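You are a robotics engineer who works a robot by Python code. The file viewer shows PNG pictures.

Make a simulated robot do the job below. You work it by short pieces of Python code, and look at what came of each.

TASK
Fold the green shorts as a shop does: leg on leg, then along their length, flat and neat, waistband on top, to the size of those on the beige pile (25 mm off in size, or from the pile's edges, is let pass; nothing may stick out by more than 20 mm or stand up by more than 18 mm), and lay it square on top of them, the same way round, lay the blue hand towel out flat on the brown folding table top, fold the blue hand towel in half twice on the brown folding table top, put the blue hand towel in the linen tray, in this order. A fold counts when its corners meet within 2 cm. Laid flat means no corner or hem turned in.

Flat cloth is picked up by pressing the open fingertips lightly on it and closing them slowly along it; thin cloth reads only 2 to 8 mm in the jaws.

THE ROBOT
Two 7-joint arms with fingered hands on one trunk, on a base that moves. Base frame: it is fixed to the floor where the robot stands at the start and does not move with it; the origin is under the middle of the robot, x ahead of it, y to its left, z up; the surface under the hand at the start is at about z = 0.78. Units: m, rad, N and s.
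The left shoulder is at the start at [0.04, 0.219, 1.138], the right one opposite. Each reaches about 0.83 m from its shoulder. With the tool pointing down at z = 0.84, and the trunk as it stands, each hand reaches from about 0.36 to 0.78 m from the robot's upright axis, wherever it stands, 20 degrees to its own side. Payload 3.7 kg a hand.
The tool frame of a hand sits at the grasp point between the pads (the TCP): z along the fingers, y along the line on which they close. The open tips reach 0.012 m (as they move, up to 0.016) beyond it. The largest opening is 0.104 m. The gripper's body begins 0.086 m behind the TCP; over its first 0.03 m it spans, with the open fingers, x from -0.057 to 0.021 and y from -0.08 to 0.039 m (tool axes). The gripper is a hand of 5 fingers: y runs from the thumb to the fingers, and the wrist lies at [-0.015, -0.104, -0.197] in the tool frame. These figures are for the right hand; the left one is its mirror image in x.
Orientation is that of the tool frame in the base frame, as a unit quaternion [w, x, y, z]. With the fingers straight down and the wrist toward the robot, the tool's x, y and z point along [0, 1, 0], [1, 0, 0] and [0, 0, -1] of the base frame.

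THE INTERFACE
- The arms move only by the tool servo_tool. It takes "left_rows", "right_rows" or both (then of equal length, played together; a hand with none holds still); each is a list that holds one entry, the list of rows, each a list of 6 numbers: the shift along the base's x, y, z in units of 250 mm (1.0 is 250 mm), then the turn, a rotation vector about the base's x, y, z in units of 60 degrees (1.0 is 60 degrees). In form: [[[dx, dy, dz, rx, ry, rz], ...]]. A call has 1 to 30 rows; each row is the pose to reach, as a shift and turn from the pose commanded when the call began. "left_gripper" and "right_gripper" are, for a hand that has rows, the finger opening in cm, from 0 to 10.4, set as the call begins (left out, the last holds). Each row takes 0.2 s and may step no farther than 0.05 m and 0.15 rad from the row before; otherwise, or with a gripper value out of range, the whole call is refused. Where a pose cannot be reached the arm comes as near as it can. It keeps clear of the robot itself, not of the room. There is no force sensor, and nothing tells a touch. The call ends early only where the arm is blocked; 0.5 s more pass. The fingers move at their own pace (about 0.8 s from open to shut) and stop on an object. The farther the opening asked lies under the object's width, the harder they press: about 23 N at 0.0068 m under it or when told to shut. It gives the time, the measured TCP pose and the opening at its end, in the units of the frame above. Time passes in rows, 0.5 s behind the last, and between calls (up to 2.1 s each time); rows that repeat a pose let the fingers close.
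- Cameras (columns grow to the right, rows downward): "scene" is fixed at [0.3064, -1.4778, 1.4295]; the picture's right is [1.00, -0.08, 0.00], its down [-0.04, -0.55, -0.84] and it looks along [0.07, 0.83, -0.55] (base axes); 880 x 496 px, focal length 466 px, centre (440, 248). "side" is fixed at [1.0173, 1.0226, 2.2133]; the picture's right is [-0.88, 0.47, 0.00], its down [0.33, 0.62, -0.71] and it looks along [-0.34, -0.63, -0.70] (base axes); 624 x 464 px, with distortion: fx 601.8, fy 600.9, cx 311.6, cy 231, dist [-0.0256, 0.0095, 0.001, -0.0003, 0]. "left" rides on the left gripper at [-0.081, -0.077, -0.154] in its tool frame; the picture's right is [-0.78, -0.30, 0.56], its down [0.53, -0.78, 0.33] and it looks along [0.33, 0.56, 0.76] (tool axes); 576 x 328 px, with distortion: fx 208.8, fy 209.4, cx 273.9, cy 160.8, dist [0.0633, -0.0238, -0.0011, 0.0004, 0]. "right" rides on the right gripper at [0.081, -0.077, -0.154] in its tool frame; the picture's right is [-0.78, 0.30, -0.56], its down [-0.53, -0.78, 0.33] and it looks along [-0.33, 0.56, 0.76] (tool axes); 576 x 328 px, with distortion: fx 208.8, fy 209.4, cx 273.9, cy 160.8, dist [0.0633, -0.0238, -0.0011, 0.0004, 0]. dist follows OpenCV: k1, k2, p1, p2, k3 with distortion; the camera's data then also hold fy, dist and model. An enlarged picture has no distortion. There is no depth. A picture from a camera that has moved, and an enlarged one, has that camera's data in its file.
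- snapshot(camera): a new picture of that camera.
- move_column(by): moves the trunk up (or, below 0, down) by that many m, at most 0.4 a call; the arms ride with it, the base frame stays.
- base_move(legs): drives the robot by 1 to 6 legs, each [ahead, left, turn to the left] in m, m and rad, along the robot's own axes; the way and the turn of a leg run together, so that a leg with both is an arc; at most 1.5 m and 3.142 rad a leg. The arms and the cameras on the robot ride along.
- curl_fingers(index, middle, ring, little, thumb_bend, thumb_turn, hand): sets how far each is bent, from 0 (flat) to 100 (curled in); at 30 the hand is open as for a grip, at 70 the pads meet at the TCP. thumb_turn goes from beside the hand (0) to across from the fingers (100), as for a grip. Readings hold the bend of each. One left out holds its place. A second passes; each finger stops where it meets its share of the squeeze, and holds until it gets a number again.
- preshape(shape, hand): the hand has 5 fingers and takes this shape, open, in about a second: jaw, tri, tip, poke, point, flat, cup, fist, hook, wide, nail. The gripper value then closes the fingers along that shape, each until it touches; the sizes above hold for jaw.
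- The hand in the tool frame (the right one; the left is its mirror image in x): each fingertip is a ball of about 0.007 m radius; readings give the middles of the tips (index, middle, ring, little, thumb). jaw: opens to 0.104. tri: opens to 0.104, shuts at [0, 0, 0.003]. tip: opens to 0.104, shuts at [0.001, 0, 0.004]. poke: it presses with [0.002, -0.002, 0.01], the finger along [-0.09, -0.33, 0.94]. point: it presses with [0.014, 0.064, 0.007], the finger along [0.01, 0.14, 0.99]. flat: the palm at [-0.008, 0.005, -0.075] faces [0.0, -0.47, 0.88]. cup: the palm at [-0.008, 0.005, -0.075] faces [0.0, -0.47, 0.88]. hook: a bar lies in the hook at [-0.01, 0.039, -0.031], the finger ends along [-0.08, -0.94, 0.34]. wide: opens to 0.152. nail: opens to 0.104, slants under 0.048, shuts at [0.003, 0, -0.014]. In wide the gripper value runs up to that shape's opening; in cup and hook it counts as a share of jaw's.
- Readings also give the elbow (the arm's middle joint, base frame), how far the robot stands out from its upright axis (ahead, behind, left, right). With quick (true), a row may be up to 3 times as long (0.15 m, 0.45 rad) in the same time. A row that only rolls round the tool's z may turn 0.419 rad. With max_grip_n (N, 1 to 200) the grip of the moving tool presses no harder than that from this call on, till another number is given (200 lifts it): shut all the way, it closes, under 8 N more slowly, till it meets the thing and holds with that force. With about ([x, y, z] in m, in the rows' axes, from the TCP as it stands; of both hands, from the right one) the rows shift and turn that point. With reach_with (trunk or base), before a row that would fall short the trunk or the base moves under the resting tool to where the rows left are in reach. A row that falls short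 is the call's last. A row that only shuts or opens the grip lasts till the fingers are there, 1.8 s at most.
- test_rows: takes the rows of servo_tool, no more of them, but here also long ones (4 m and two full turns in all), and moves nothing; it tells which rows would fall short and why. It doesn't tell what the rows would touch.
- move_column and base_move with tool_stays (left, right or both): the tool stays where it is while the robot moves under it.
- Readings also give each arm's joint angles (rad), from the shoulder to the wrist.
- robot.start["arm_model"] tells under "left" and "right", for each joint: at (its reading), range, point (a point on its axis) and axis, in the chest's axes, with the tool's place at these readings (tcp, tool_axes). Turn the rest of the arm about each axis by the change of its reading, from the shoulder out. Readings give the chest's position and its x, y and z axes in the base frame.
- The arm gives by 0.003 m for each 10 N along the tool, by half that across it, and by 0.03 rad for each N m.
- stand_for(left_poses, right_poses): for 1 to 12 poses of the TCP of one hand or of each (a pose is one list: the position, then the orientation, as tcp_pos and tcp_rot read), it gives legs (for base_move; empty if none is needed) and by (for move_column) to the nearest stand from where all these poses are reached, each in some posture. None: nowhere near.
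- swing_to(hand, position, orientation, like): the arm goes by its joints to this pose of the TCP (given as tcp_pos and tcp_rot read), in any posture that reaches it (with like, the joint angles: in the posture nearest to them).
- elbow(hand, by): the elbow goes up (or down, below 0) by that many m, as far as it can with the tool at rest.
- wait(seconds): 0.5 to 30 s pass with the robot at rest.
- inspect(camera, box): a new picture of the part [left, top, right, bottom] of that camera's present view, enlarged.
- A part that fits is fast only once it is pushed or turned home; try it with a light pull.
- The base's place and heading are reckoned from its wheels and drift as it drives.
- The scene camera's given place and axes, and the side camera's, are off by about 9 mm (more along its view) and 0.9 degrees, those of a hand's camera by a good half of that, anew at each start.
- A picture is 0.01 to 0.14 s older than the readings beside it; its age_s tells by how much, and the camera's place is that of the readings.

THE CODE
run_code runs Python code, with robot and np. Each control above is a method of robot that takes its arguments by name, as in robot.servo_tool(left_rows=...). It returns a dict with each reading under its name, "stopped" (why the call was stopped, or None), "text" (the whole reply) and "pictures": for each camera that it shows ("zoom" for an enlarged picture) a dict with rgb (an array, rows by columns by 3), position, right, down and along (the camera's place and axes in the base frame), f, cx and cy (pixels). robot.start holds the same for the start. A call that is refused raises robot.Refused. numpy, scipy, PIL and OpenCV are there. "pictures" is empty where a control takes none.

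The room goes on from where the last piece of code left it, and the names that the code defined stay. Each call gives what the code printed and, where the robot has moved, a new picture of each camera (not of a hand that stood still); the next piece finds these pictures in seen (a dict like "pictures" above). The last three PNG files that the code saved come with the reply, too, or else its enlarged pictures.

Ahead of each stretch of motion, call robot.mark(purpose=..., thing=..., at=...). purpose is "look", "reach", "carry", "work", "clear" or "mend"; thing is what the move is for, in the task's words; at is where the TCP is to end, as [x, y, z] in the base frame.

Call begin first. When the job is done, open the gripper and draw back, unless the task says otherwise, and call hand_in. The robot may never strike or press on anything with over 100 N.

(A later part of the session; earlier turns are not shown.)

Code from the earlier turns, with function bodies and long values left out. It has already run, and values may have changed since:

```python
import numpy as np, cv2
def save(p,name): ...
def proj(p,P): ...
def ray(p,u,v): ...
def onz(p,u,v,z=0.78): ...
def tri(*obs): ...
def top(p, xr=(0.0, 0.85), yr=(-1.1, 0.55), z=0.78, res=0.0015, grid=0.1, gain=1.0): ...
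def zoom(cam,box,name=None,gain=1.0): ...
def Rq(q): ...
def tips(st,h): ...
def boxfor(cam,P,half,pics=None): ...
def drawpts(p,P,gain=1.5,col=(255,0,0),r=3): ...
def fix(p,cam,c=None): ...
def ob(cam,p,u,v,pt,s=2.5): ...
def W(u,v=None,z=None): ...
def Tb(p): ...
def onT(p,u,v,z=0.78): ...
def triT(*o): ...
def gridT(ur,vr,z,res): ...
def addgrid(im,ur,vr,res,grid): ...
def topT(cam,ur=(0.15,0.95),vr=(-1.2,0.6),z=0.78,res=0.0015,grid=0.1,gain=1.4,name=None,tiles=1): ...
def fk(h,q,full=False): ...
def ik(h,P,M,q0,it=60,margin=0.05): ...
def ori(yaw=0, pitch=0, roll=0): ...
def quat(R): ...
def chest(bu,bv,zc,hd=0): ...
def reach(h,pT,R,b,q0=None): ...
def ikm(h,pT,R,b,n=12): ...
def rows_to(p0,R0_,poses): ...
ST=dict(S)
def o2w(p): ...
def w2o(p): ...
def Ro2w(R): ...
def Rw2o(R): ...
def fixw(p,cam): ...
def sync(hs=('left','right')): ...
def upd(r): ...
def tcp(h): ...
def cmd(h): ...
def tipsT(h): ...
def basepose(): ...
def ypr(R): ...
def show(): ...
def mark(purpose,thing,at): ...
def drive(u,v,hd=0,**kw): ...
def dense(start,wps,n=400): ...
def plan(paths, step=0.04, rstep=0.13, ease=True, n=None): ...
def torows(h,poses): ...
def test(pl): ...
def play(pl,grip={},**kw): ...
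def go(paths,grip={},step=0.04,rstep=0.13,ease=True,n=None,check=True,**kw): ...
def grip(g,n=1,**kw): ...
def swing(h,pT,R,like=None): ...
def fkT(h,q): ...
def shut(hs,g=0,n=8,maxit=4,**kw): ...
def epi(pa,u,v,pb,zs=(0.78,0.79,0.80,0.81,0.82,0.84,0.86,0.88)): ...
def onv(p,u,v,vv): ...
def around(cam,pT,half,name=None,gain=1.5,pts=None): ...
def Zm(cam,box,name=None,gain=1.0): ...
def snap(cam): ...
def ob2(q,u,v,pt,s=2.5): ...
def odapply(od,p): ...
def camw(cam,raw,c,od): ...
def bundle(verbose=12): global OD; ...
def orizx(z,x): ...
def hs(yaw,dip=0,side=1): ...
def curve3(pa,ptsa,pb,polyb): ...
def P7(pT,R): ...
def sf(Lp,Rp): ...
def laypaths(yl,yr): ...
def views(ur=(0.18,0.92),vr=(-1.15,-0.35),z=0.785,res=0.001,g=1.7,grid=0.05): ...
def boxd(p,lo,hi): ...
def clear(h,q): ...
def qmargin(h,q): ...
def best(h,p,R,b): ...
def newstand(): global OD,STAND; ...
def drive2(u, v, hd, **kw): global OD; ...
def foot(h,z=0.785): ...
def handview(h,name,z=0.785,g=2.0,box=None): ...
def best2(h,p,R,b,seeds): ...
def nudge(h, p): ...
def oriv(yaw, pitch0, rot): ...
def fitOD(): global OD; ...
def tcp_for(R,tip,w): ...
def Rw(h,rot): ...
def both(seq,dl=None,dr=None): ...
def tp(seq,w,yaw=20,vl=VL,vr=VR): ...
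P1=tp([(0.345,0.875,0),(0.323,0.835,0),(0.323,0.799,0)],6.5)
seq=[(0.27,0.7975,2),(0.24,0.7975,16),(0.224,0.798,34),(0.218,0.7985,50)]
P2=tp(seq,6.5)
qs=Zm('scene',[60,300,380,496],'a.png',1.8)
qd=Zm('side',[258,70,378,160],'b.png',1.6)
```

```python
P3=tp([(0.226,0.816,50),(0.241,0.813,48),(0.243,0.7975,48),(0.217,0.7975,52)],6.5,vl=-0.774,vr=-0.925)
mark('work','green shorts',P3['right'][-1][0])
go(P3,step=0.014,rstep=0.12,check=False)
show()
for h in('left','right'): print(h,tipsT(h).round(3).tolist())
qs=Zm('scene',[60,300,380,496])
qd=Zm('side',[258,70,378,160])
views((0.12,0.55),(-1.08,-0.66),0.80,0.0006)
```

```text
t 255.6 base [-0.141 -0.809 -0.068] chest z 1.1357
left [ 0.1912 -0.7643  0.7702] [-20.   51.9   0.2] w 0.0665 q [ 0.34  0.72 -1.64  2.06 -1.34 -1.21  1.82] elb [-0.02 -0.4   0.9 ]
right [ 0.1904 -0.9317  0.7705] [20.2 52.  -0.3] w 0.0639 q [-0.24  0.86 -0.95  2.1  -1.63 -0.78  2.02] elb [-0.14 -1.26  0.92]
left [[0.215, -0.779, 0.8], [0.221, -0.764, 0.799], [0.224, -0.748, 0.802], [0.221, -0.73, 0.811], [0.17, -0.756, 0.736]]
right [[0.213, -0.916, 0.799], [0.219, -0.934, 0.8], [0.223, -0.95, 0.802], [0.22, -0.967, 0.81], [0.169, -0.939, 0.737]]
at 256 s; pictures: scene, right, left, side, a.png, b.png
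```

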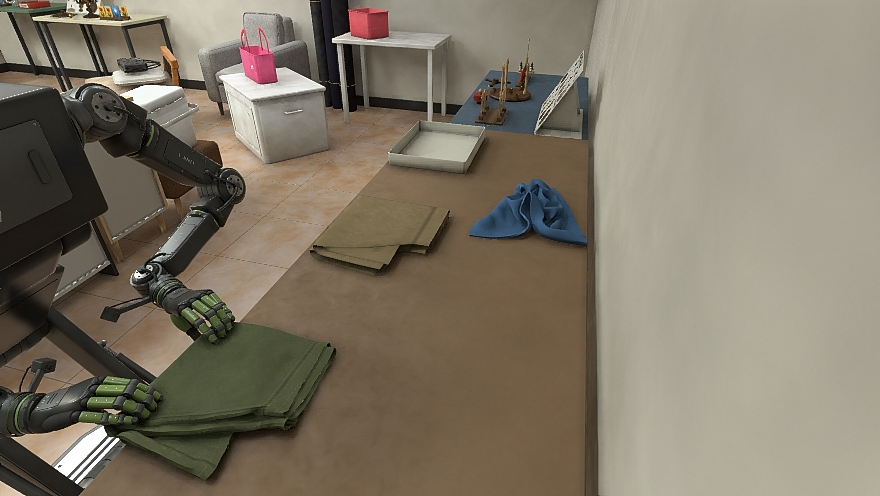

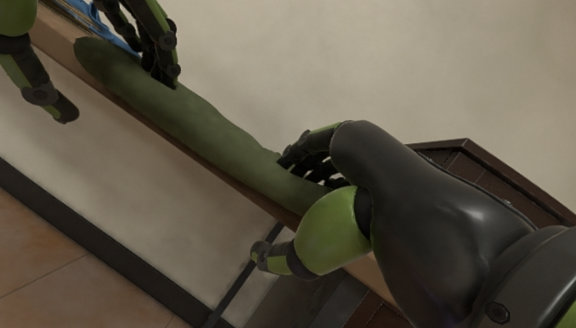

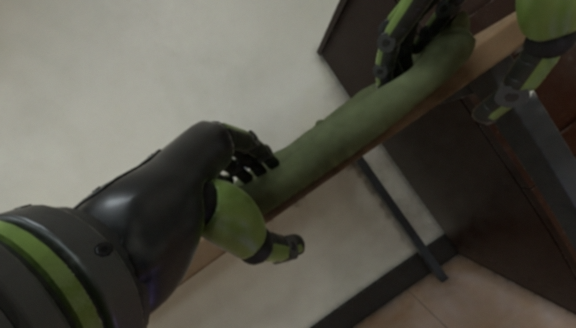

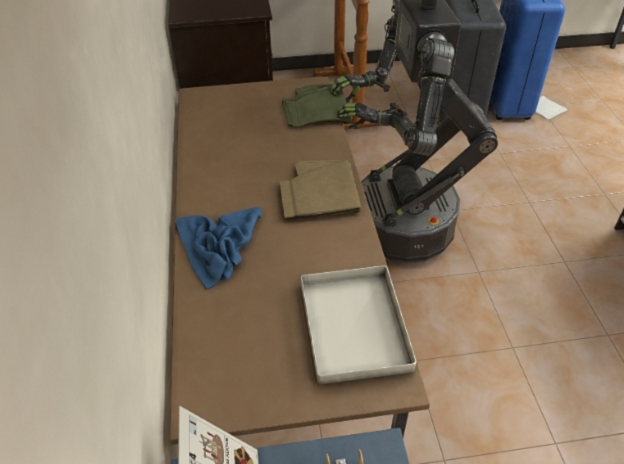

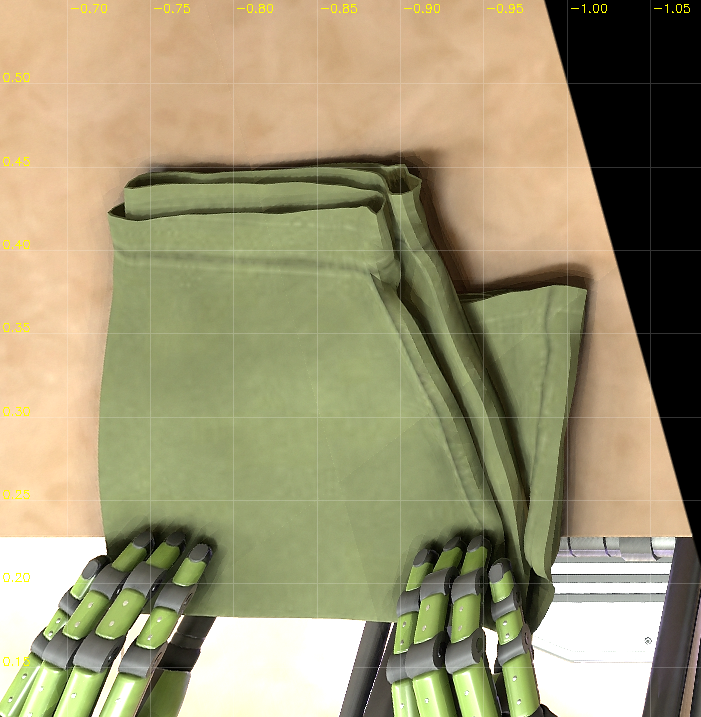

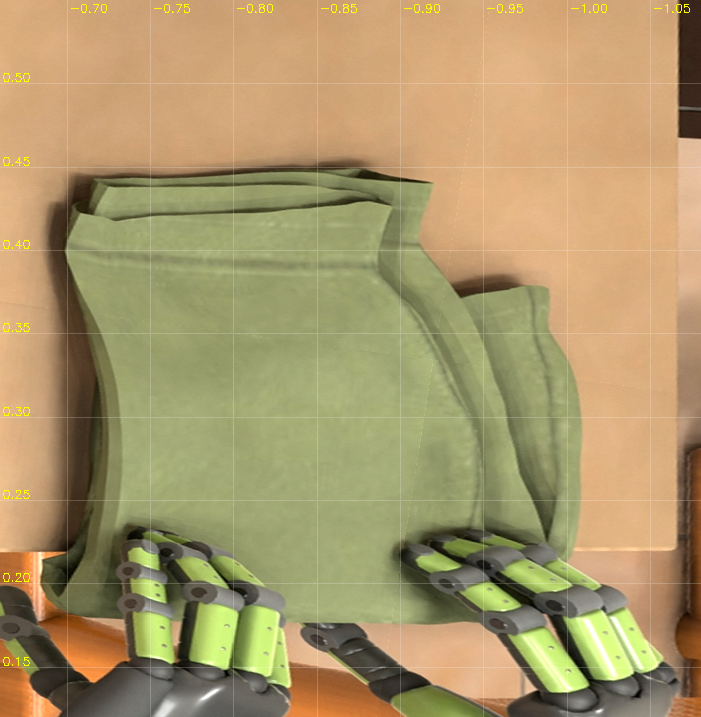

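```python
P4={'left':[((0.1985,-0.766,0.786),ori(-20,62))],'right':[((0.1985,-0.929,0.786),ori(20,62))]}
mark('reach','green shorts',P4['right'][-1][0])
go(P4,grip={'left':5.0,'right':5.0},step=0.02,check=False)
for h in('left','right'): print(h,tipsT(h).round(3).tolist())
shut(['left','right'],n=8)
show()
for h in('left','right'): print(h,tipsT(h).round(3).tolist())
qs=Zm('scene',[60,300,380,496],'a.png',1.8)
qd=Zm('side',[258,70,378,160],'b.png',1.6)
```

```text
left [[0.213, -0.777, 0.811], [0.219, -0.763, 0.811], [0.221, -0.746, 0.81], [0.216, -0.728, 0.818], [0.188, -0.762, 0.759]]
right [[0.212, -0.915, 0.81], [0.219, -0.931, 0.813], [0.222, -0.948, 0.812], [0.218, -0.966, 0.821], [0.188, -0.93, 0.762]]
t 259.5 w [0.0031, 0.0007] [[65.0, 67.0, 70.0, 71.0, 68.0, 100.0], [66.0, 68.0, 70.0, 72.0, 67.0, 100.0]] [[0.1997, -0.7662, 0.7893], [0.1979, -0.9268, 0.79]]
t 259.5 base [-0.141 -0.809 -0.068] chest z 1.1373
left [ 0.1997 -0.7662  0.7893] [-20.1  62.6   0.2] w 0.0031 q [ 0.33  0.7  -1.65  1.96 -1.56 -1.27  1.95] elb [-0.02 -0.4   0.9 ]
right [ 0.1979 -0.9268  0.79  ] [20.4 62.5 -0.2] w 0.0007 q [-0.19  0.82 -0.99  2.01 -1.88 -0.9   2.21] elb [-0.13 -1.25  0.91]
left [[0.208, -0.774, 0.797], [0.212, -0.759, 0.796], [0.213, -0.741, 0.795], [0.207, -0.723, 0.799], [0.198, -0.767, 0.781]]
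right [[0.204, -0.92, 0.796], [0.209, -0.934, 0.795], [0.211, -0.952, 0.795], [0.204, -0.97, 0.797], [0.195, -0.928, 0.778]]
at 260 s; pictures: scene, right, left, side, a.png, b.png
```

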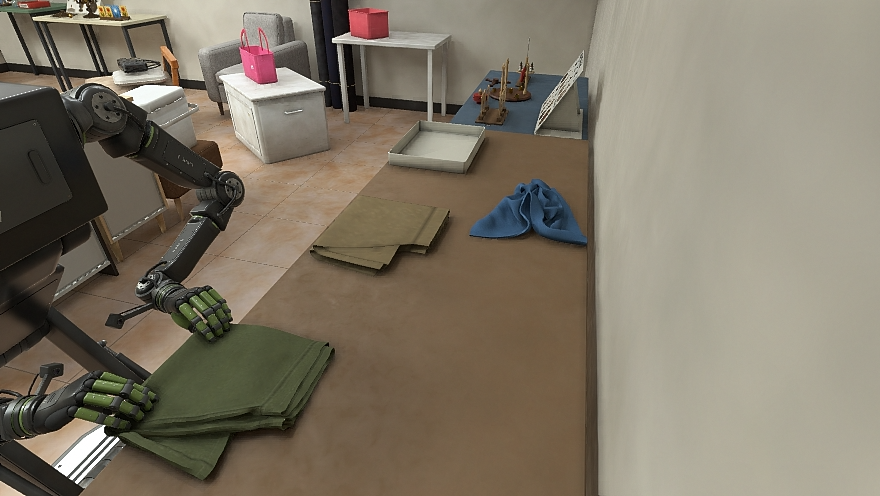

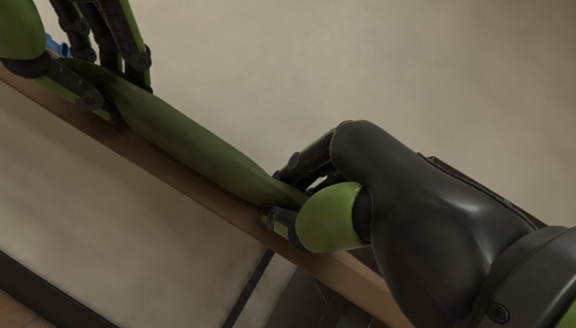

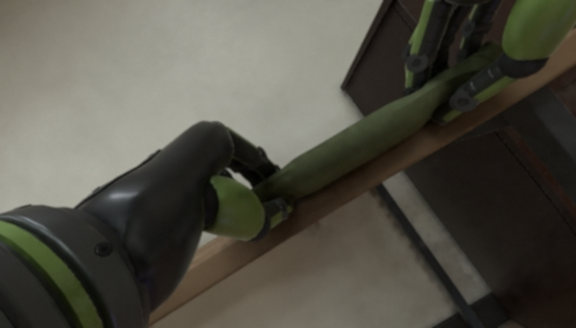

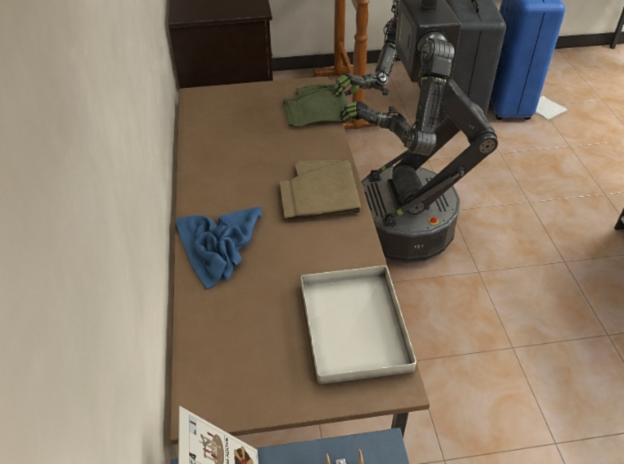

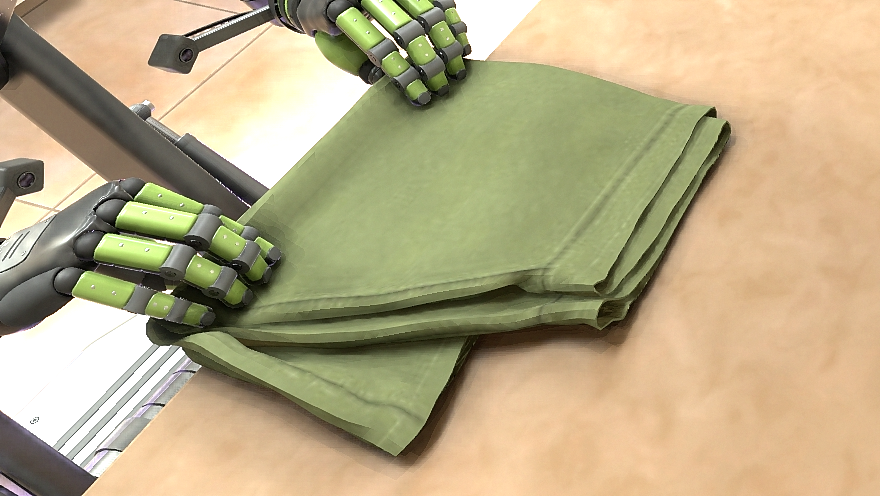

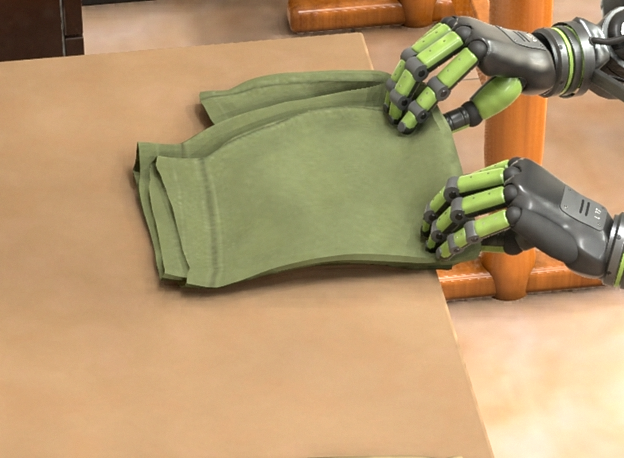

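```python
print('wb right top',triT((qs,606,283),(qd,156,158)))
print('wb left top',triT((qs,713,108),(qd,182,283)))
print('wb right bot',triT((qs,596,319),(qd,137,143)))
print('hem',triT((qs,396,455),(qd,199,93)))
print('fold left',[np.round(onv(qd,487,250,vv),3).tolist() for vv in(-0.71,-0.72,-0.73)])
print('fold mid (scene)',[np.round(onT(qs,300,162,z),3).tolist() for z in(0.785,0.79,0.80,0.81)])
print('fold mid (side)',[np.round(onT(qd,456,150,z),3).tolist() for z in(0.785,0.79,0.80,0.81)])
topT('scene',(0.12,0.58),(-1.08,-0.66),0.795,0.0006,0.05,1.7,'a.png')
topT('scene',(0.18,0.64),(-0.53,-0.11),0.804,0.0006,0.05,1.7,'b.png')
topT('side',(0.18,0.64),(-0.53,-0.11),0.804,0.0006,0.05,1.5,'c.png')
```

```text
wb right top (array([ 0.4254, -0.885 ,  0.8045]), [0.0011, 0.0011])
wb left top (array([ 0.4193, -0.7206,  0.7937]), [0.0032, 0.0032])
wb right bot (array([ 0.4366, -0.9104,  0.8058]), [0.0013, 0.0013])
hem (array([ 0.3705, -1.0079,  0.7902]), [0.0036, 0.0036])
fold left [[0.175, -0.71, 0.805], [0.173, -0.72, 0.798], [0.171, -0.73, 0.791]]
fold mid (scene) [[0.153, -0.84, 0.785], [0.158, -0.844, 0.79], [0.168, -0.85, 0.8], [0.178, -0.857, 0.81]]
fold mid (side) [[0.167, -0.888, 0.785], [0.169, -0.881, 0.79], [0.172, -0.865, 0.8], [0.175, -0.85, 0.81]]
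at 260 s; pictures: a.png, b.png, c.png
```

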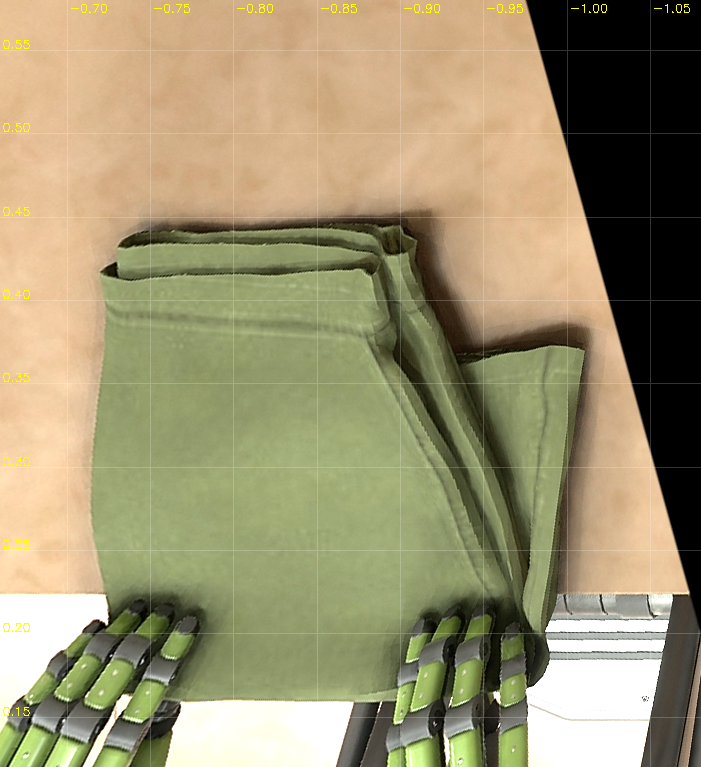

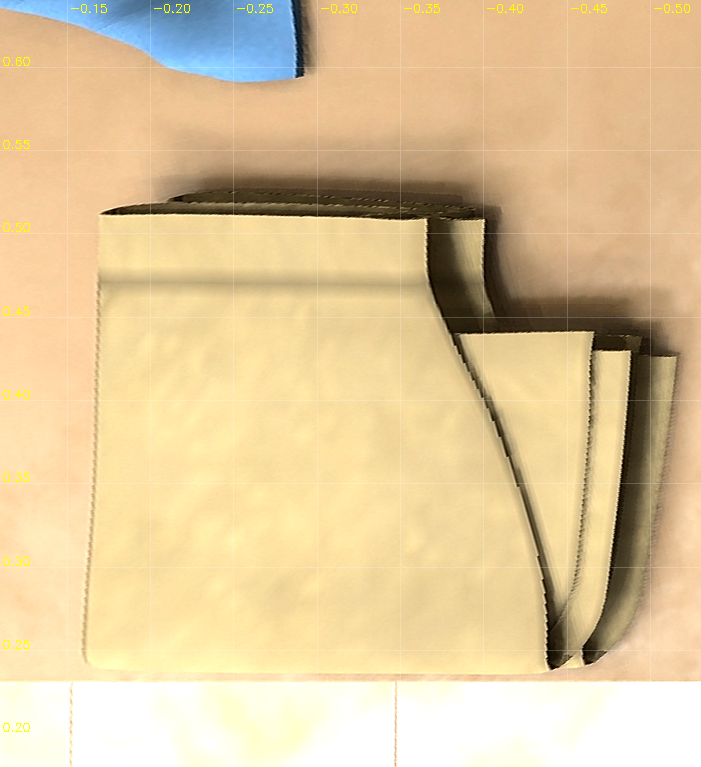

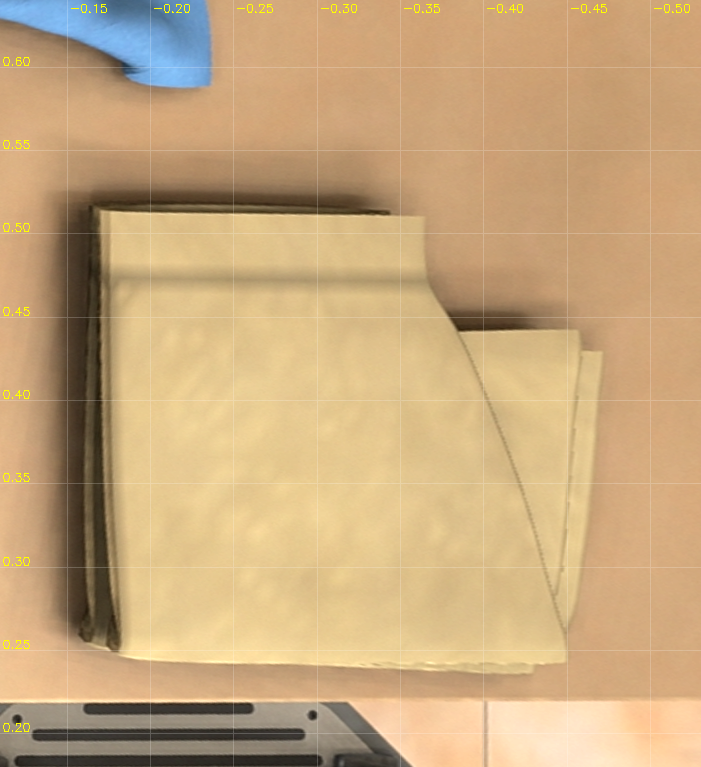

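```python
def pk(seq,dv=0.0805,du=0.0008):
    out={'left':[],'right':[]}
    for (u,v,z,p) in seq:
        out['left'].append((np.array([u+du,v+dv,z]),ori(-20,p)))
        out['right'].append((np.array([u-du,v-dv,z]),ori(20,p)))
    return out
vc=-0.8475
P5=pk([(0.203,vc,0.81,62),(0.228,vc,0.865,60),(0.285,vc+0.003,0.945,55),(0.355,vc+0.012,1.022,50),(0.44,vc+0.03,1.095,45)],dv=0.0815)
mark('carry','green shorts',P5['right'][-1][0])
go(P5,step=0.032)
show()
for h in('left','right'): print(h,tips(ST,h).round(3).tolist()[4],ST[h+'_bend'])
qs=Zm('scene',[120,130,480,440],'a.png',1.8)
qd=Zm('side',[238,20,378,150],'b.png',1.6)
```

```text
15 rows; ['every row is in reach']
STOPPED stopped in row 9 (left hand): the arm was blocked; the commanded pose is now the measured one
OFF ['left', 'right'] time_s: 262.2
left_tcp_pos: [-0.0014, -0.8315, 0.9426]
left_tcp_rot: [0.422, 0.804, 0.37, 0.196]
left_width: 0.0025
left_shape: jaw
left_bend: [66.0, 67.0, 72.0, 71.0, 68.0, 100.0]
left_fingertips: [[-0.0067, 0.0109, 0.0048], [0.0105, 0.0093, 0.0044], [0.027, 0.0011, -0.001], [0.0424, 0.0046, -0.0125], [-0.0029, -0.0065, 0.0016]]
left_joint angles: [0.684, 0.796, -1.412, 2.388, -0.78, -1.154, 1.487]
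left_elbow: [-0.0899, -0.392, 0.9589]
right_tcp_pos: [-0.0612, -0.9834, 0.9453]
right_tcp_rot: [0.328, 0.626, 0.628, 0.326]
right_width: 0.0
right_shape: jaw
right_bend: [66.0, 69.0, 71.0, 72.0, 68
Traceback (most recent call last):
  File "code106", line 10, in <module>
    go(P5,step=0.032)
    ~~^^^^^^^^^^^^^^^
  File "code13", line 90, in go
    return play(pl,grip,**kw)
  File "code13", line 85, in play
    print('OFF',bad,r['text'][:600]);sync(tuple(pl));raise RuntimeError('move fell short')
                                                     ^^^^^^^^^^^^^^^^^^^^^^^^^^^^^^^^^^^^^
RuntimeError: move fell short
at 262 s; pictures: scene, right, left, side
```

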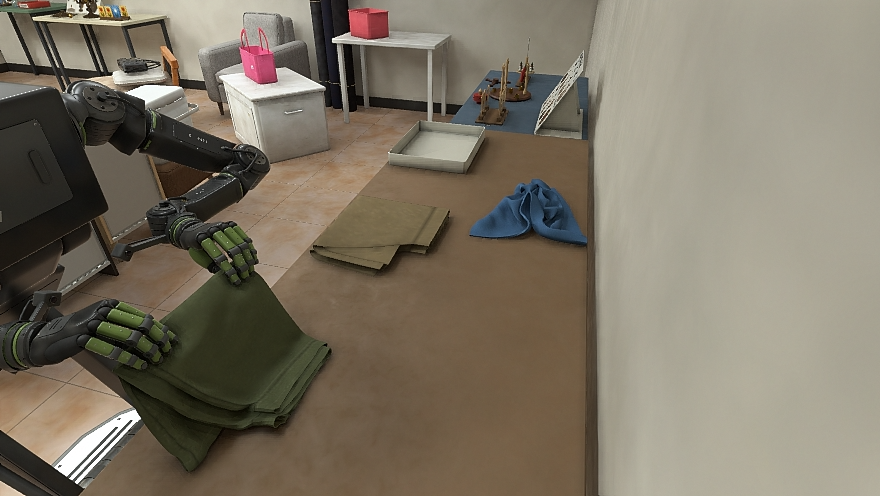

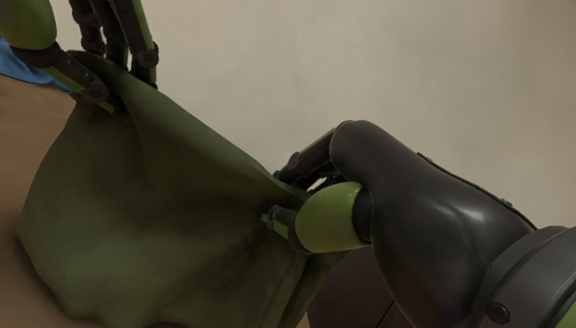

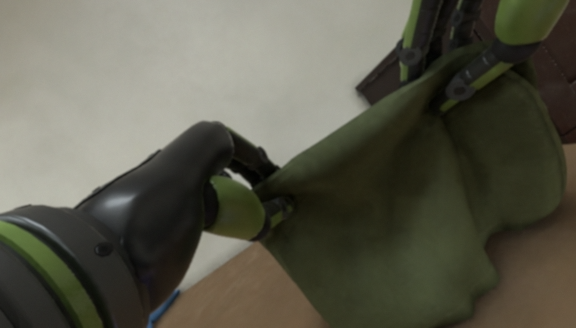

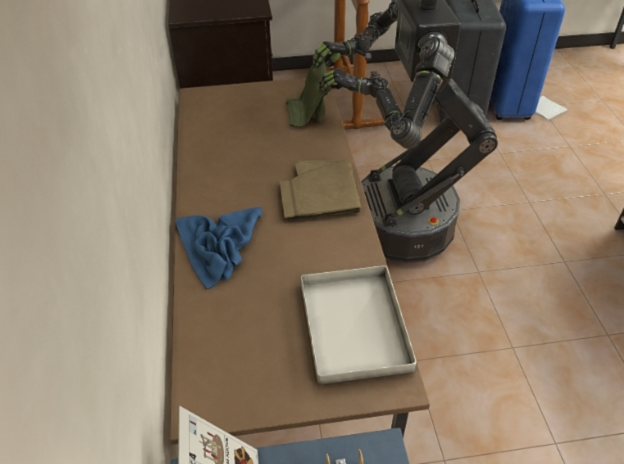

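```python
show()
print({k:v for k,v in ST.items() if 'chest' in k or 'stands' in k or 'out' in k})
for h in('left','right'):
    p,R=cmd(h);sg=-1 if h=='left' else 1
    print(h,'cam',(p+Tb(R.apply([0.081*sg,-0.077,-0.154]))).round(3),'wrist',(p+Tb(R.apply([-0.015*sg,-0.104,-0.197]))).round(3),'clear',clear(h,ST[h+'_joint angles']))
qs=Zm('scene',[0,70,360,400],'a.png',2.0)
qd=Zm('side',[300,0,470,170],'b.png',1.8)
```

```text
t 262.2 base [-0.141 -0.809 -0.068] chest z 1.1366
left [ 0.2859 -0.7604  0.9426] [-20.4  55.5   0.3] w 0.0025 q [ 0.68  0.8  -1.41  2.39 -0.78 -1.15  1.49] elb [ 0.05 -0.38  0.96]
right [ 0.2826 -0.9236  0.9453] [20.7 55.1 -0.4] w 0.0 q [ 0.14  0.9  -0.79  2.44 -0.71 -0.77  1.34] elb [-0.06 -1.27  0.93]
{'stands out': [0.453, 0.361, 0.498, 0.534], 'chest position': [-0.4218, -0.73, 1.1366], 'chest axes': [[0.9371, -0.3491, 0.0006], [0.3491, 0.9371, 0.0005], [-0.0007, -0.0002, 1.0]], "right joints allow a turn about the tool's z of": [1.571, -1.571], "left joints allow a turn about the tool's z of": [2.094, -1.745]}
left cam [ 0.098 -0.778  0.966] wrist [ 0.083 -0.67   0.969] clear 0.06418430189178537
right cam [ 0.095 -0.907  0.97 ] wrist [ 0.081 -1.015  0.973] clear 0.0727785293391109
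at 263 s; pictures: a.png, b.png
```

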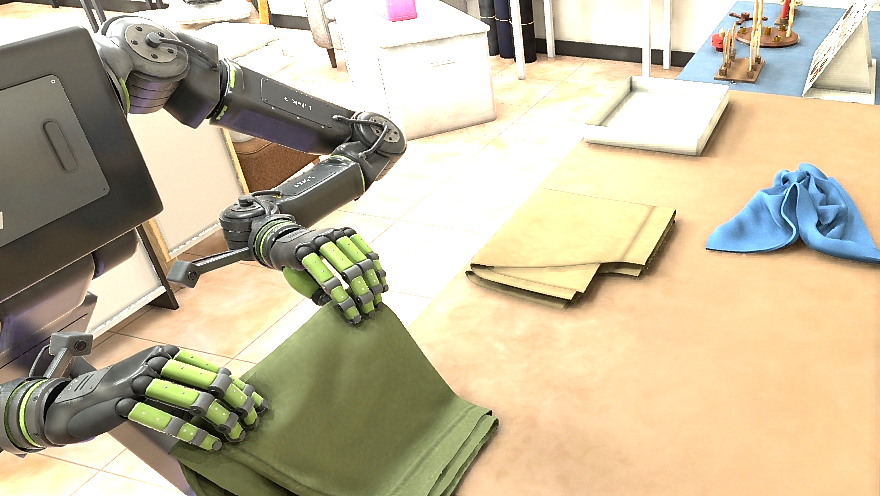

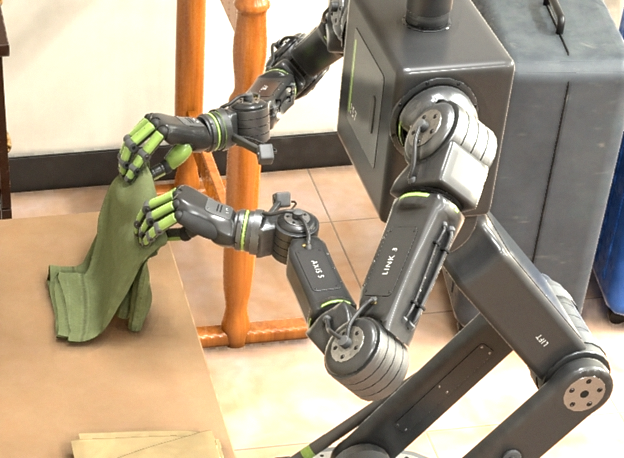

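```python
vc=-0.842
P5=pk([(0.335,vc,0.972,51),(0.395,vc+0.008,1.03,47),(0.45,vc+0.02,1.095,45)],dv=0.0815)
mark('carry','green shorts',P5['right'][-1][0])
go(P5,step=0.03,check=False)
show()
for h in('left','right'): print(h,tips(ST,h).round(3).tolist()[4],ST[h+'_bend'])
qs=Zm('scene',[150,100,510,400],'a.png',1.8)
qd=Zm('side',[238,20,378,150],'b.png',1.6)
```

```text
STOPPED stopped in row 5 (left hand): the arm was blocked; the commanded pose is now the measured one
OFF ['left', 'right'] time_s: 264.1
left_tcp_pos: [0.0473, -0.8517, 0.976]
left_tcp_rot: [0.39, 0.82, 0.38, 0.178]
left_width: 0.0022
left_shape: jaw
left_bend: [66.0, 68.0, 72.0, 71.0, 68.0, 100.0]
left_fingertips: [[-0.0067, 0.0109, 0.0048], [0.0105, 0.0093, 0.0044], [0.027, 0.0011, -0.001], [0.0424, 0.0046, -0.0125], [-0.0029, -0.0065, 0.0016]]
left_joint angles: [0.867, 0.766, -1.304, 2.325, -0.41, -1.112, 1.389]
left_elbow: [-0.0552, -0.408, 0.9866]
right_tcp_pos: [-0.0089, -1.0028, 0.975]
right_tcp_rot: [0.306, 0.642, 0.634, 0.304]
right_width: 0.0
right_shape: jaw
right_bend: [66.0, 69.0, 71.0, 72.0, 68.0, 1
Traceback (most recent call last):
  File "code108", line 4, in <module>
    go(P5,step=0.03,check=False)
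    ~~^^^^^^^^^^^^^^^^^^^^^^^^^^
  File "code13", line 90, in go
    return play(pl,grip,**kw)
  File "code13", line 85, in play
    print('OFF',bad,r['text'][:600]);sync(tuple(pl));raise RuntimeError('move fell short')
                                                     ^^^^^^^^^^^^^^^^^^^^^^^^^^^^^^^^^^^^^
RuntimeError: move fell short
at 264 s; pictures: scene, right, left, side
```

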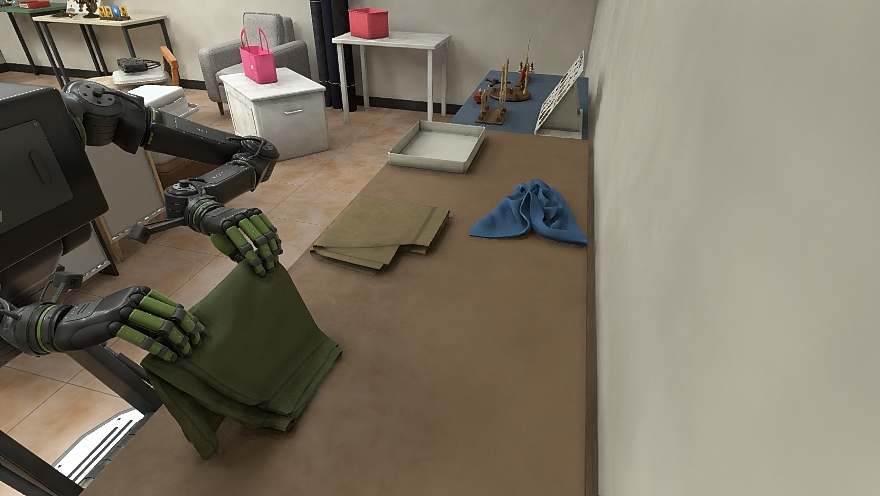

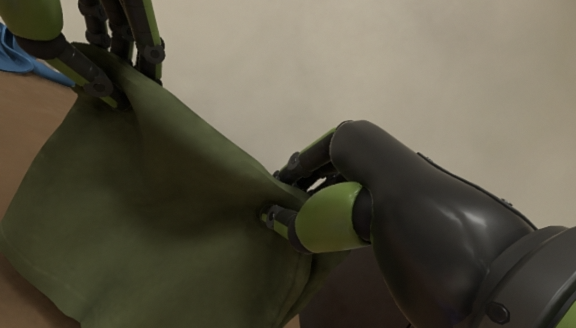

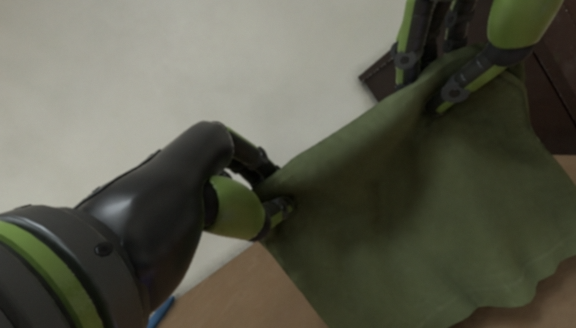

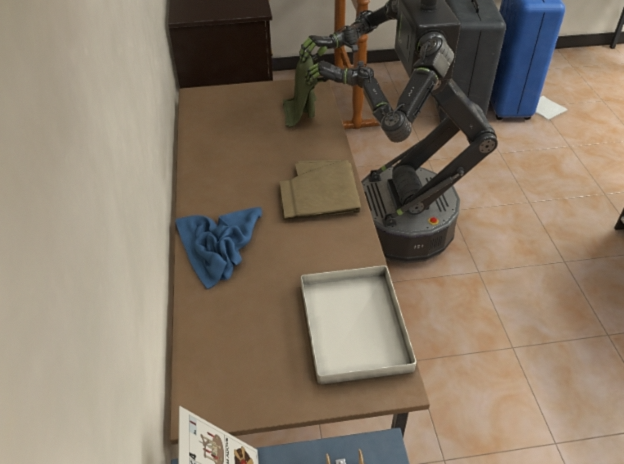

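```python
show()
for k,v in ST.items(): print(k,v)
print(np.linalg.norm(tcp('left')-tcp('right')))
qs=Zm('scene',[0,120,360,470],'a.png',2.0)
qd=Zm('side',[270,10,450,150],'b.png',1.8)
```

```text
ght_shape jaw
right_bend [66.0, 69.0, 71.0, 72.0, 68.0, 100.0]
right_fingertips [[0.0083, 0.0089, 0.0048], [-0.0103, 0.008, 0.0053], [-0.0265, 0.0037, 0.0], [-0.0422, 0.0014, -0.0127], [0.0024, -0.0116, 0.0033]]
right_joint angles [0.454, 0.871, -0.82, 2.37, -0.307, -0.848, 1.169]
right_elbow [-0.441, -1.2076, 0.9495]
trunk travel left (down, up) [-0.375, 0.097]
robot x, y, heading [-0.4184, -0.7291, -0.356]
stands out [0.508, 0.36, 0.494, 0.528]
chest position [-0.4202, -0.73, 1.1375]
chest axes [[0.9371, -0.3491, -0.0003], [0.3491, 0.9371, 0.0006], [0.0001, -0.0007, 1.0]]
pictures {'scene': {'position': array([ 0.3064, -1.4778,  1.4295]), 'right': array([ 0.9967, -0.0812,  0.    ]), 'down': array([-0.0445, -0.5463, -0.8364]), 'along': array([ 0.0679,  0.8336, -0.5481]), 'f': 465.6, 'cx': 440.0, 'cy': 248.0, 'age_s': 0.026, 'rgb': array([[[ 86, 105, 120],
        [ 95, 108, 116],
        [ 92,  95,  95],
        ...,
        [165, 161, 144],
        [164, 159, 143],
        [164, 159, 143]],

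       [[ 97, 116, 131],
        [ 99, 113, 123],
        [ 86,  89,  87],
        ...,
        [163, 158, 142],
        [163, 158, 141],
        [163, 158, 142]],

       [[ 87, 103, 113],
        [ 92, 105, 112],
        [ 86,  88,  83],
        ...,
        [165, 159, 143],
        [164, 159, 143],
        [163, 159, 142]],

       ...,

       [[213, 187, 159],
        [215, 190, 162],
        [217, 192, 166],
        ...,
        [181, 176, 159],
        [182, 177, 160],
        [181, 176, 158]],

       [[211, 185, 158],
        [216, 192, 164],
        [215, 192, 165],
        ...,
        [182, 177, 160],
        [182, 177, 160],
        [182, 178, 159]],

       [[215, 189, 162],
        [216, 192, 165],
        [216, 193, 166],
        ...,
        [182, 177, 160],
        [182, 177, 160],
        [183, 178, 160]]], shape=(496, 880, 3), dtype=uint8)}, 'right': {'position': array([ 0.2382, -0.2964,  1.262 ]), 'right': array([ 0.2962, -0.7772,  0.5552]), 'down': array([-0.7777, -0.5337, -0.3321]), 'along': array([ 0.5544, -0.3334, -0.7625]), 'f': 208.8, 'cx': 273.9, 'cy': 160.8, 'fy': 209.4, 'dist': array([ 0.0633, -0.0238, -0.0011,  0.0004,  0.    ]), 'model': 'radial', 'age_s': 0.054, 'rgb': array([[[154, 148, 130],
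        [152, 146, 129],
        [151, 146, 129],
        ...,
        [180, 170, 151],
        [179, 169, 149],
        [178, 170, 149]],

       [[155, 149, 131],
        [152, 147, 129],
        [152, 146, 129],
        ...,
        [179, 169, 149],
        [179, 169, 150],
        [178, 170, 149]],

       [[155, 150, 131],
        [154, 149, 130],
        [154, 149, 131],
        ...,
        [178, 169, 148],
        [179, 170, 149],
        [179, 169, 149]],

       ...,

       [[ 57,  49,  59],
        [ 61,  54,  65],
        [ 66,  57,  70],
        ...,
        [ 81,  94,  44],
        [ 78,  92,  42],
        [ 80,  94,  42]],

       [[ 61,  52,  65],
        [ 64,  55,  67],
        [ 63,  54,  66],
        ...,
        [ 79,  93,  43],
        [ 80,  93,  43],
        [ 80,  94,  43]],

       [[ 64,  53,  67],
        [ 65,  55,  68],
        [ 66,  57,  68],
        ...,
        [ 80,  93,  44],
        [ 81,  93,  43],
        [ 81,  93,  43]]], shape=(328, 576, 3), dtype=uint8)}, 'left': {'position': array([ 0.4133, -0.1332,  1.2323]), 'right': array([-0.2962, -0.7763, -0.5565]), 'down': array([-0.7775,  0.5343, -0.3317]), 'along': array([ 0.5548,  0.3344, -0.7618]), 'f': 208.8, 'cx': 273.9, 'cy': 160.8, 'fy': 209.4, 'dist': array([ 0.0633, -0.0238, -0.0011,  0.0004,  0.    ]), 'model': 'radial', 'age_s': 0.037, 'rgb': array([[[157, 155, 144],
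        [157, 156, 145],
        [157, 156, 145],
        ...,
        [ 97,  79,  59],
        [ 99,  80,  60],
        [ 99,  79,  59]],

       [[158, 156, 144],
        [158, 157, 145],
        [158, 157, 145],
        ...,
        [ 98,  80,  60],
        [ 97,  78,  58],
        [ 99,  80,  60]],

       [[158, 157, 144],
        [158, 157, 145],
        [158, 158, 146],
        ...,
        [ 97,  79,  59],
        [ 98,  79,  60],
        [ 97,  79,  59]],

       ...,

       [[ 62,  64,  59],
        [ 61,  62,  57],
        [ 62,  62,  57],
        ...,
        [109,  93,  73],
        [110,  93,  74],
        [111,  93,  74]],

       [[ 62,  63,  58],
        [ 61,  62,  57],
        [ 63,  63,  58],
        ...,
        [110,  93,  73],
        [111,  94,  75],
        [112,  95,  76]],

       [[ 62,  61,  57],
        [ 61,  62,  57],
        [ 62,  62,  58],
        ...,
        [110,  93,  73],
        [109,  92,  74],
        [110,  94,  75]]], shape=(328, 576, 3), dtype=uint8)}, 'side': {'position': array([1.0173, 1.0226, 2.2133]), 'right': array([-0.8808,  0.4735,  0.    ]), 'down': array([ 0.3322,  0.6179, -0.7126]), 'along': array([-0.3374, -0.6276, -0.7016]), 'f': 601.8, 'cx': 311.6, 'cy': 231.0, 'fy': 600.9, 'dist': array([-0.0256,  0.0095,  0.001 , -0.0003,  0.    ]), 'model': 'radial', 'age_s': 0.029, 'rgb': array([[[151, 141, 120],
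        [151, 142, 121],
        [151, 141, 120],
        ...,
        [166, 158, 140],
        [167, 159, 143],
        [168, 161, 145]],

       [[150, 141, 119],
        [151, 141, 120],
        [150, 141, 119],
        ...,
        [168, 158, 141],
        [170, 162, 145],
        [168, 161, 144]],

       [[150, 140, 119],
        [151, 142, 121],
        [150, 141, 120],
        ...,
        [170, 161, 143],
        [170, 162, 144],
        [170, 162, 145]],

       ...,

       [[184, 174, 153],
        [184, 174, 152],
        [184, 174, 153],
        ...,
        [178, 155, 132],
        [180, 157, 135],
        [181, 159, 137]],

       [[185, 175, 153],
        [185, 174, 153],
        [185, 174, 153],
        ...,
        [177, 154, 131],
        [179, 156, 133],
        [180, 156, 135]],

       [[184, 174, 153],
        [185, 173, 153],
        [184, 172, 152],
        ...,
        [175, 153, 129],
        [175, 152, 129],
        [177, 153, 131]]], shape=(464, 624, 3), dtype=uint8)}}
arm_model {'left': {'at': [1.72718, 0.14242, -1.30324, 1.62612, -2.05338, 1.76558, -1.77186], 'range': [[-1.15192, 2.96706], [-0.40143, 2.56563], [-2.56563, 2.56563], [0.03491, 2.51327], [-2.86234, 2.86234], [-2.00713, 2.00713], [-3.00197, 3.00197]], 'point': [[0.0385, 0.153, 0.0003], [0.0385, 0.2215, 0.0002], [0.1315, 0.235, 0.0149], [0.3505, 0.2475, 0.0551], [0.3738, 0.1593, 0.0843], [0.3817, -0.0319, 0.1392], [0.4149, -0.032, 0.0953]], 'axis': [[0.0, -1.0, 0.0021], [-0.157, 0.002, 0.9876], [-0.9776, -0.1423, -0.1552], [0.1885, -0.2636, -0.946], [-0.0395, 0.9605, -0.2755], [0.7817, 0.2015, 0.5902], [-0.603, 0.0025, 0.7977]], 'slides': [False, False, False, False, False, False, False], 'tcp': [0.4864, -0.0475, -0.0579], 'tool_axes': [[0.0, 1.0, -0.0032], [1.0, 0.0, 0.0015], [0.0015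, -0.0032, -1.0]]}, 'right': {'at': [0.19565, 1.38771, 0.68853, 2.26788, 1.59052, -1.85389, 0.59987], 'range': [[-1.15192, 2.96706], [-0.40143, 2.56563], [-2.56563, 2.56563], [0.03491, 2.51327], [-2.86234, 2.86234], [-2.00713, 2.00713], [-3.00197, 3.00197]], 'point': [[0.0385, -0.1483, 0.0009], [0.0385, -0.2168, 0.0011], [0.0419, -0.3104, -0.0157], [0.0625, -0.5311, -0.0396], [0.1147, -0.4967, 0.033], [0.2071, -0.3883, 0.1722], [0.2402, -0.3885, 0.1283]], 'axis': [[0.0, -1.0, 0.0021], [-0.9807, -0.0004, -0.1958], [0.0356, -0.9837, -0.1764], [-0.7717, -0.1393, 0.6205], [0.464, 0.5441, 0.6991], [0.4501, -0.8245, 0.343], [0.603, -0.0026, -0.7977]], 'slides': [False, False, False, False, False, False, False], 'tcp': [0.3118, -0.374, -0.0249], 'tool_axes': [[0.0003, 1.0, -0.0031], [1.0, -0.0003, 0.0015], [0.0015, -0.0031, -1.0]]}}
right joints allow a turn about the tool's z of [1.745, -1.571]
left joints allow a turn about the tool's z of [4.014, -1.571]
stopped in row 9 (left hand) the arm was blocked; the commanded pose is now the measured one
stopped in row 5 (left hand) the arm was blocked; the commanded pose is now the measured one
0.16121615923969906
at 266 s; pictures: a.png, b.png
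```

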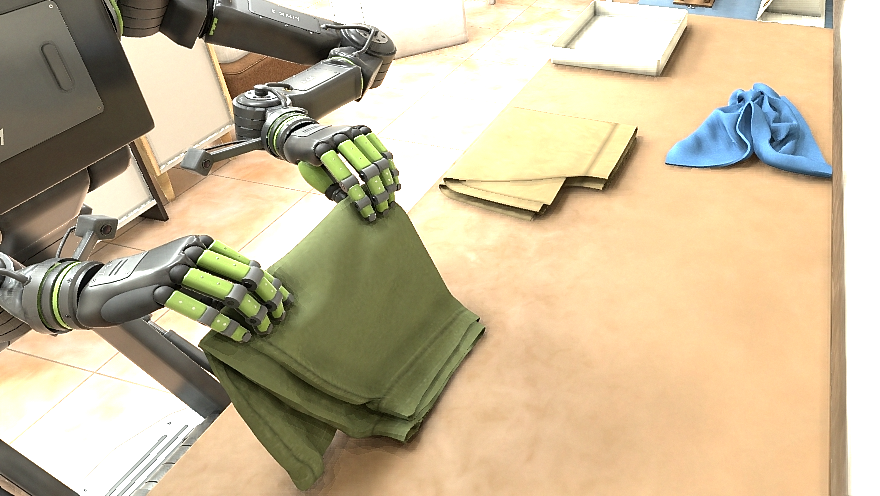

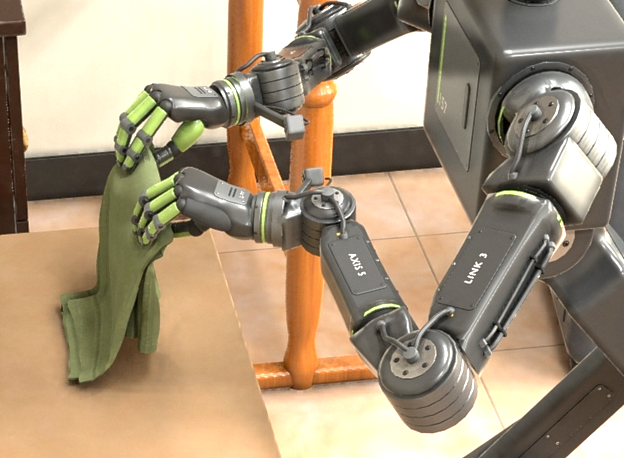

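```python
ST.pop('pictures',None)
vc=(tcp('left')[1]+tcp('right')[1])/2;print(vc,tcp('left'),tcp('right'))
P5=pk([(0.352,vc,0.99,50),(0.40,vc+0.008,1.04,47),(0.45,vc+0.02,1.095,45)],dv=0.077)
mark('carry','green shorts',P5['right'][-1][0])
go(P5,step=0.026,check=False)
show()
for h in('left','right'): print(h,tips(ST,h).round(3).tolist()[4],ST[h+'_bend'])
qs=Zm('scene',[150,100,510,400],'a.png',1.8)
qd=Zm('side',[238,20,378,150],'b.png',1.6)
```

```text
-0.8430349108827342 [ 0.33853899 -0.76242845  0.976     ] [ 0.33833512 -0.92364138  0.975     ]
t 268.9 base [-0.141 -0.809 -0.068] chest z 1.1373
left [ 0.451  -0.7455  1.0934] [-19.8  45.5  -0.3] w 0.0022 q [ 1.32  0.72 -1.19  2.02  0.27 -0.97  1.14] elb [ 0.14 -0.4   1.08]
right [ 0.4489 -0.8999  1.0954] [20.9 45.1 -0.6] w 0.0 q [ 1.08  0.69 -0.88  2.03  0.35 -0.99  0.86] elb [ 0.13 -1.22  1.03]
left [0.154, -0.875, 1.088] [66.0, 68.0, 72.0, 71.0, 68.0, 100.0]
right [0.097, -1.017, 1.085] [66.0, 69.0, 71.0, 72.0, 68.0, 100.0]
at 270 s; pictures: scene, right, left, side, a.png, b.png
```

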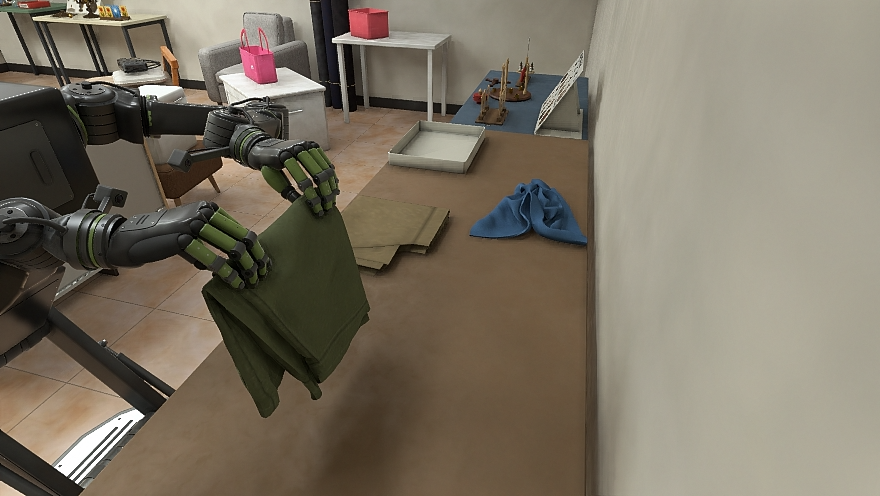

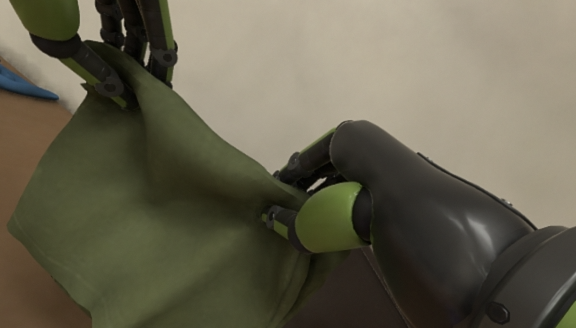

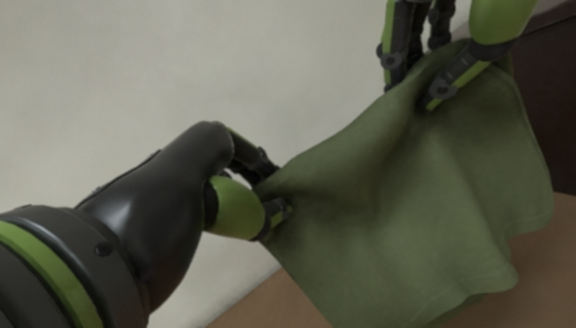

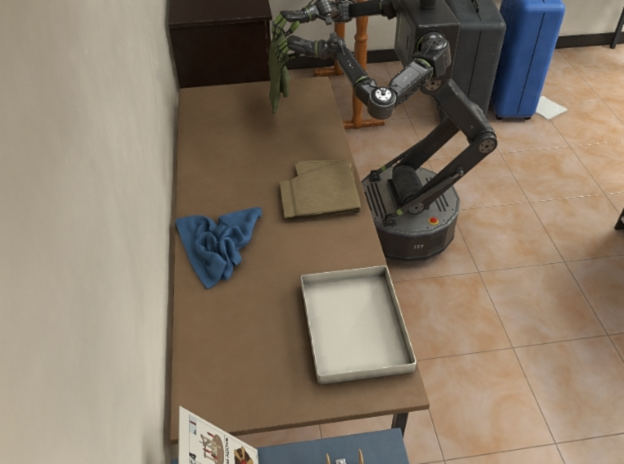

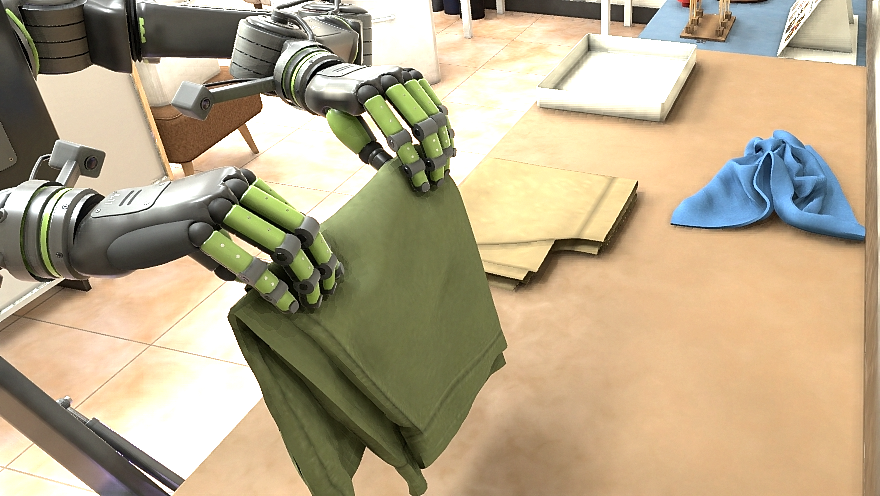

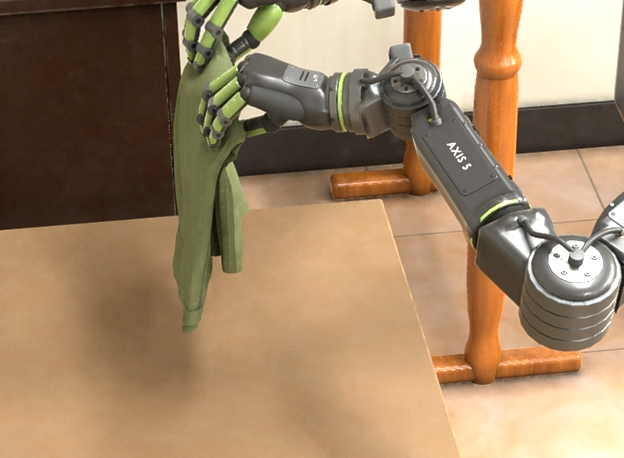

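```python
print(triT((qs,505,367),(qd,190,332)))
mark('carry','green shorts',(0.45,-0.377,1.095))
drive2(-0.145,-0.286,0)
show()
qs=Zm('scene',[270,70,490,290],None)
qd=Zm('side',[250,80,390,230],None)
pts=np.vstack([tipsT('left'),tipsT('right')])
save(drawpts(qs,W(pts),1.8),'a.png');save(drawpts(qd,W(pts),1.6),'b.png')
```

```text
(array([ 0.4992, -0.7125,  0.8604]), [0.0018, 0.0018])
t 273.5 base [-0.155 -0.268  0.391] chest z 1.1367
left [ 0.4365 -0.1962  1.0942] [-19.6  45.4  -0.2] w 0.0022 q [ 1.32  0.72 -1.19  2.02  0.28 -0.98  1.14] elb [0.13 0.15 1.08]
right [ 0.4365 -0.3515  1.0943] [21.1 45.1 -0.6] w 0.0 q [ 1.08  0.69 -0.88  2.03  0.35 -0.99  0.86] elb [ 0.12 -0.67  1.03]
at 274 s; pictures: scene, right, left, side, a.png, b.png
```

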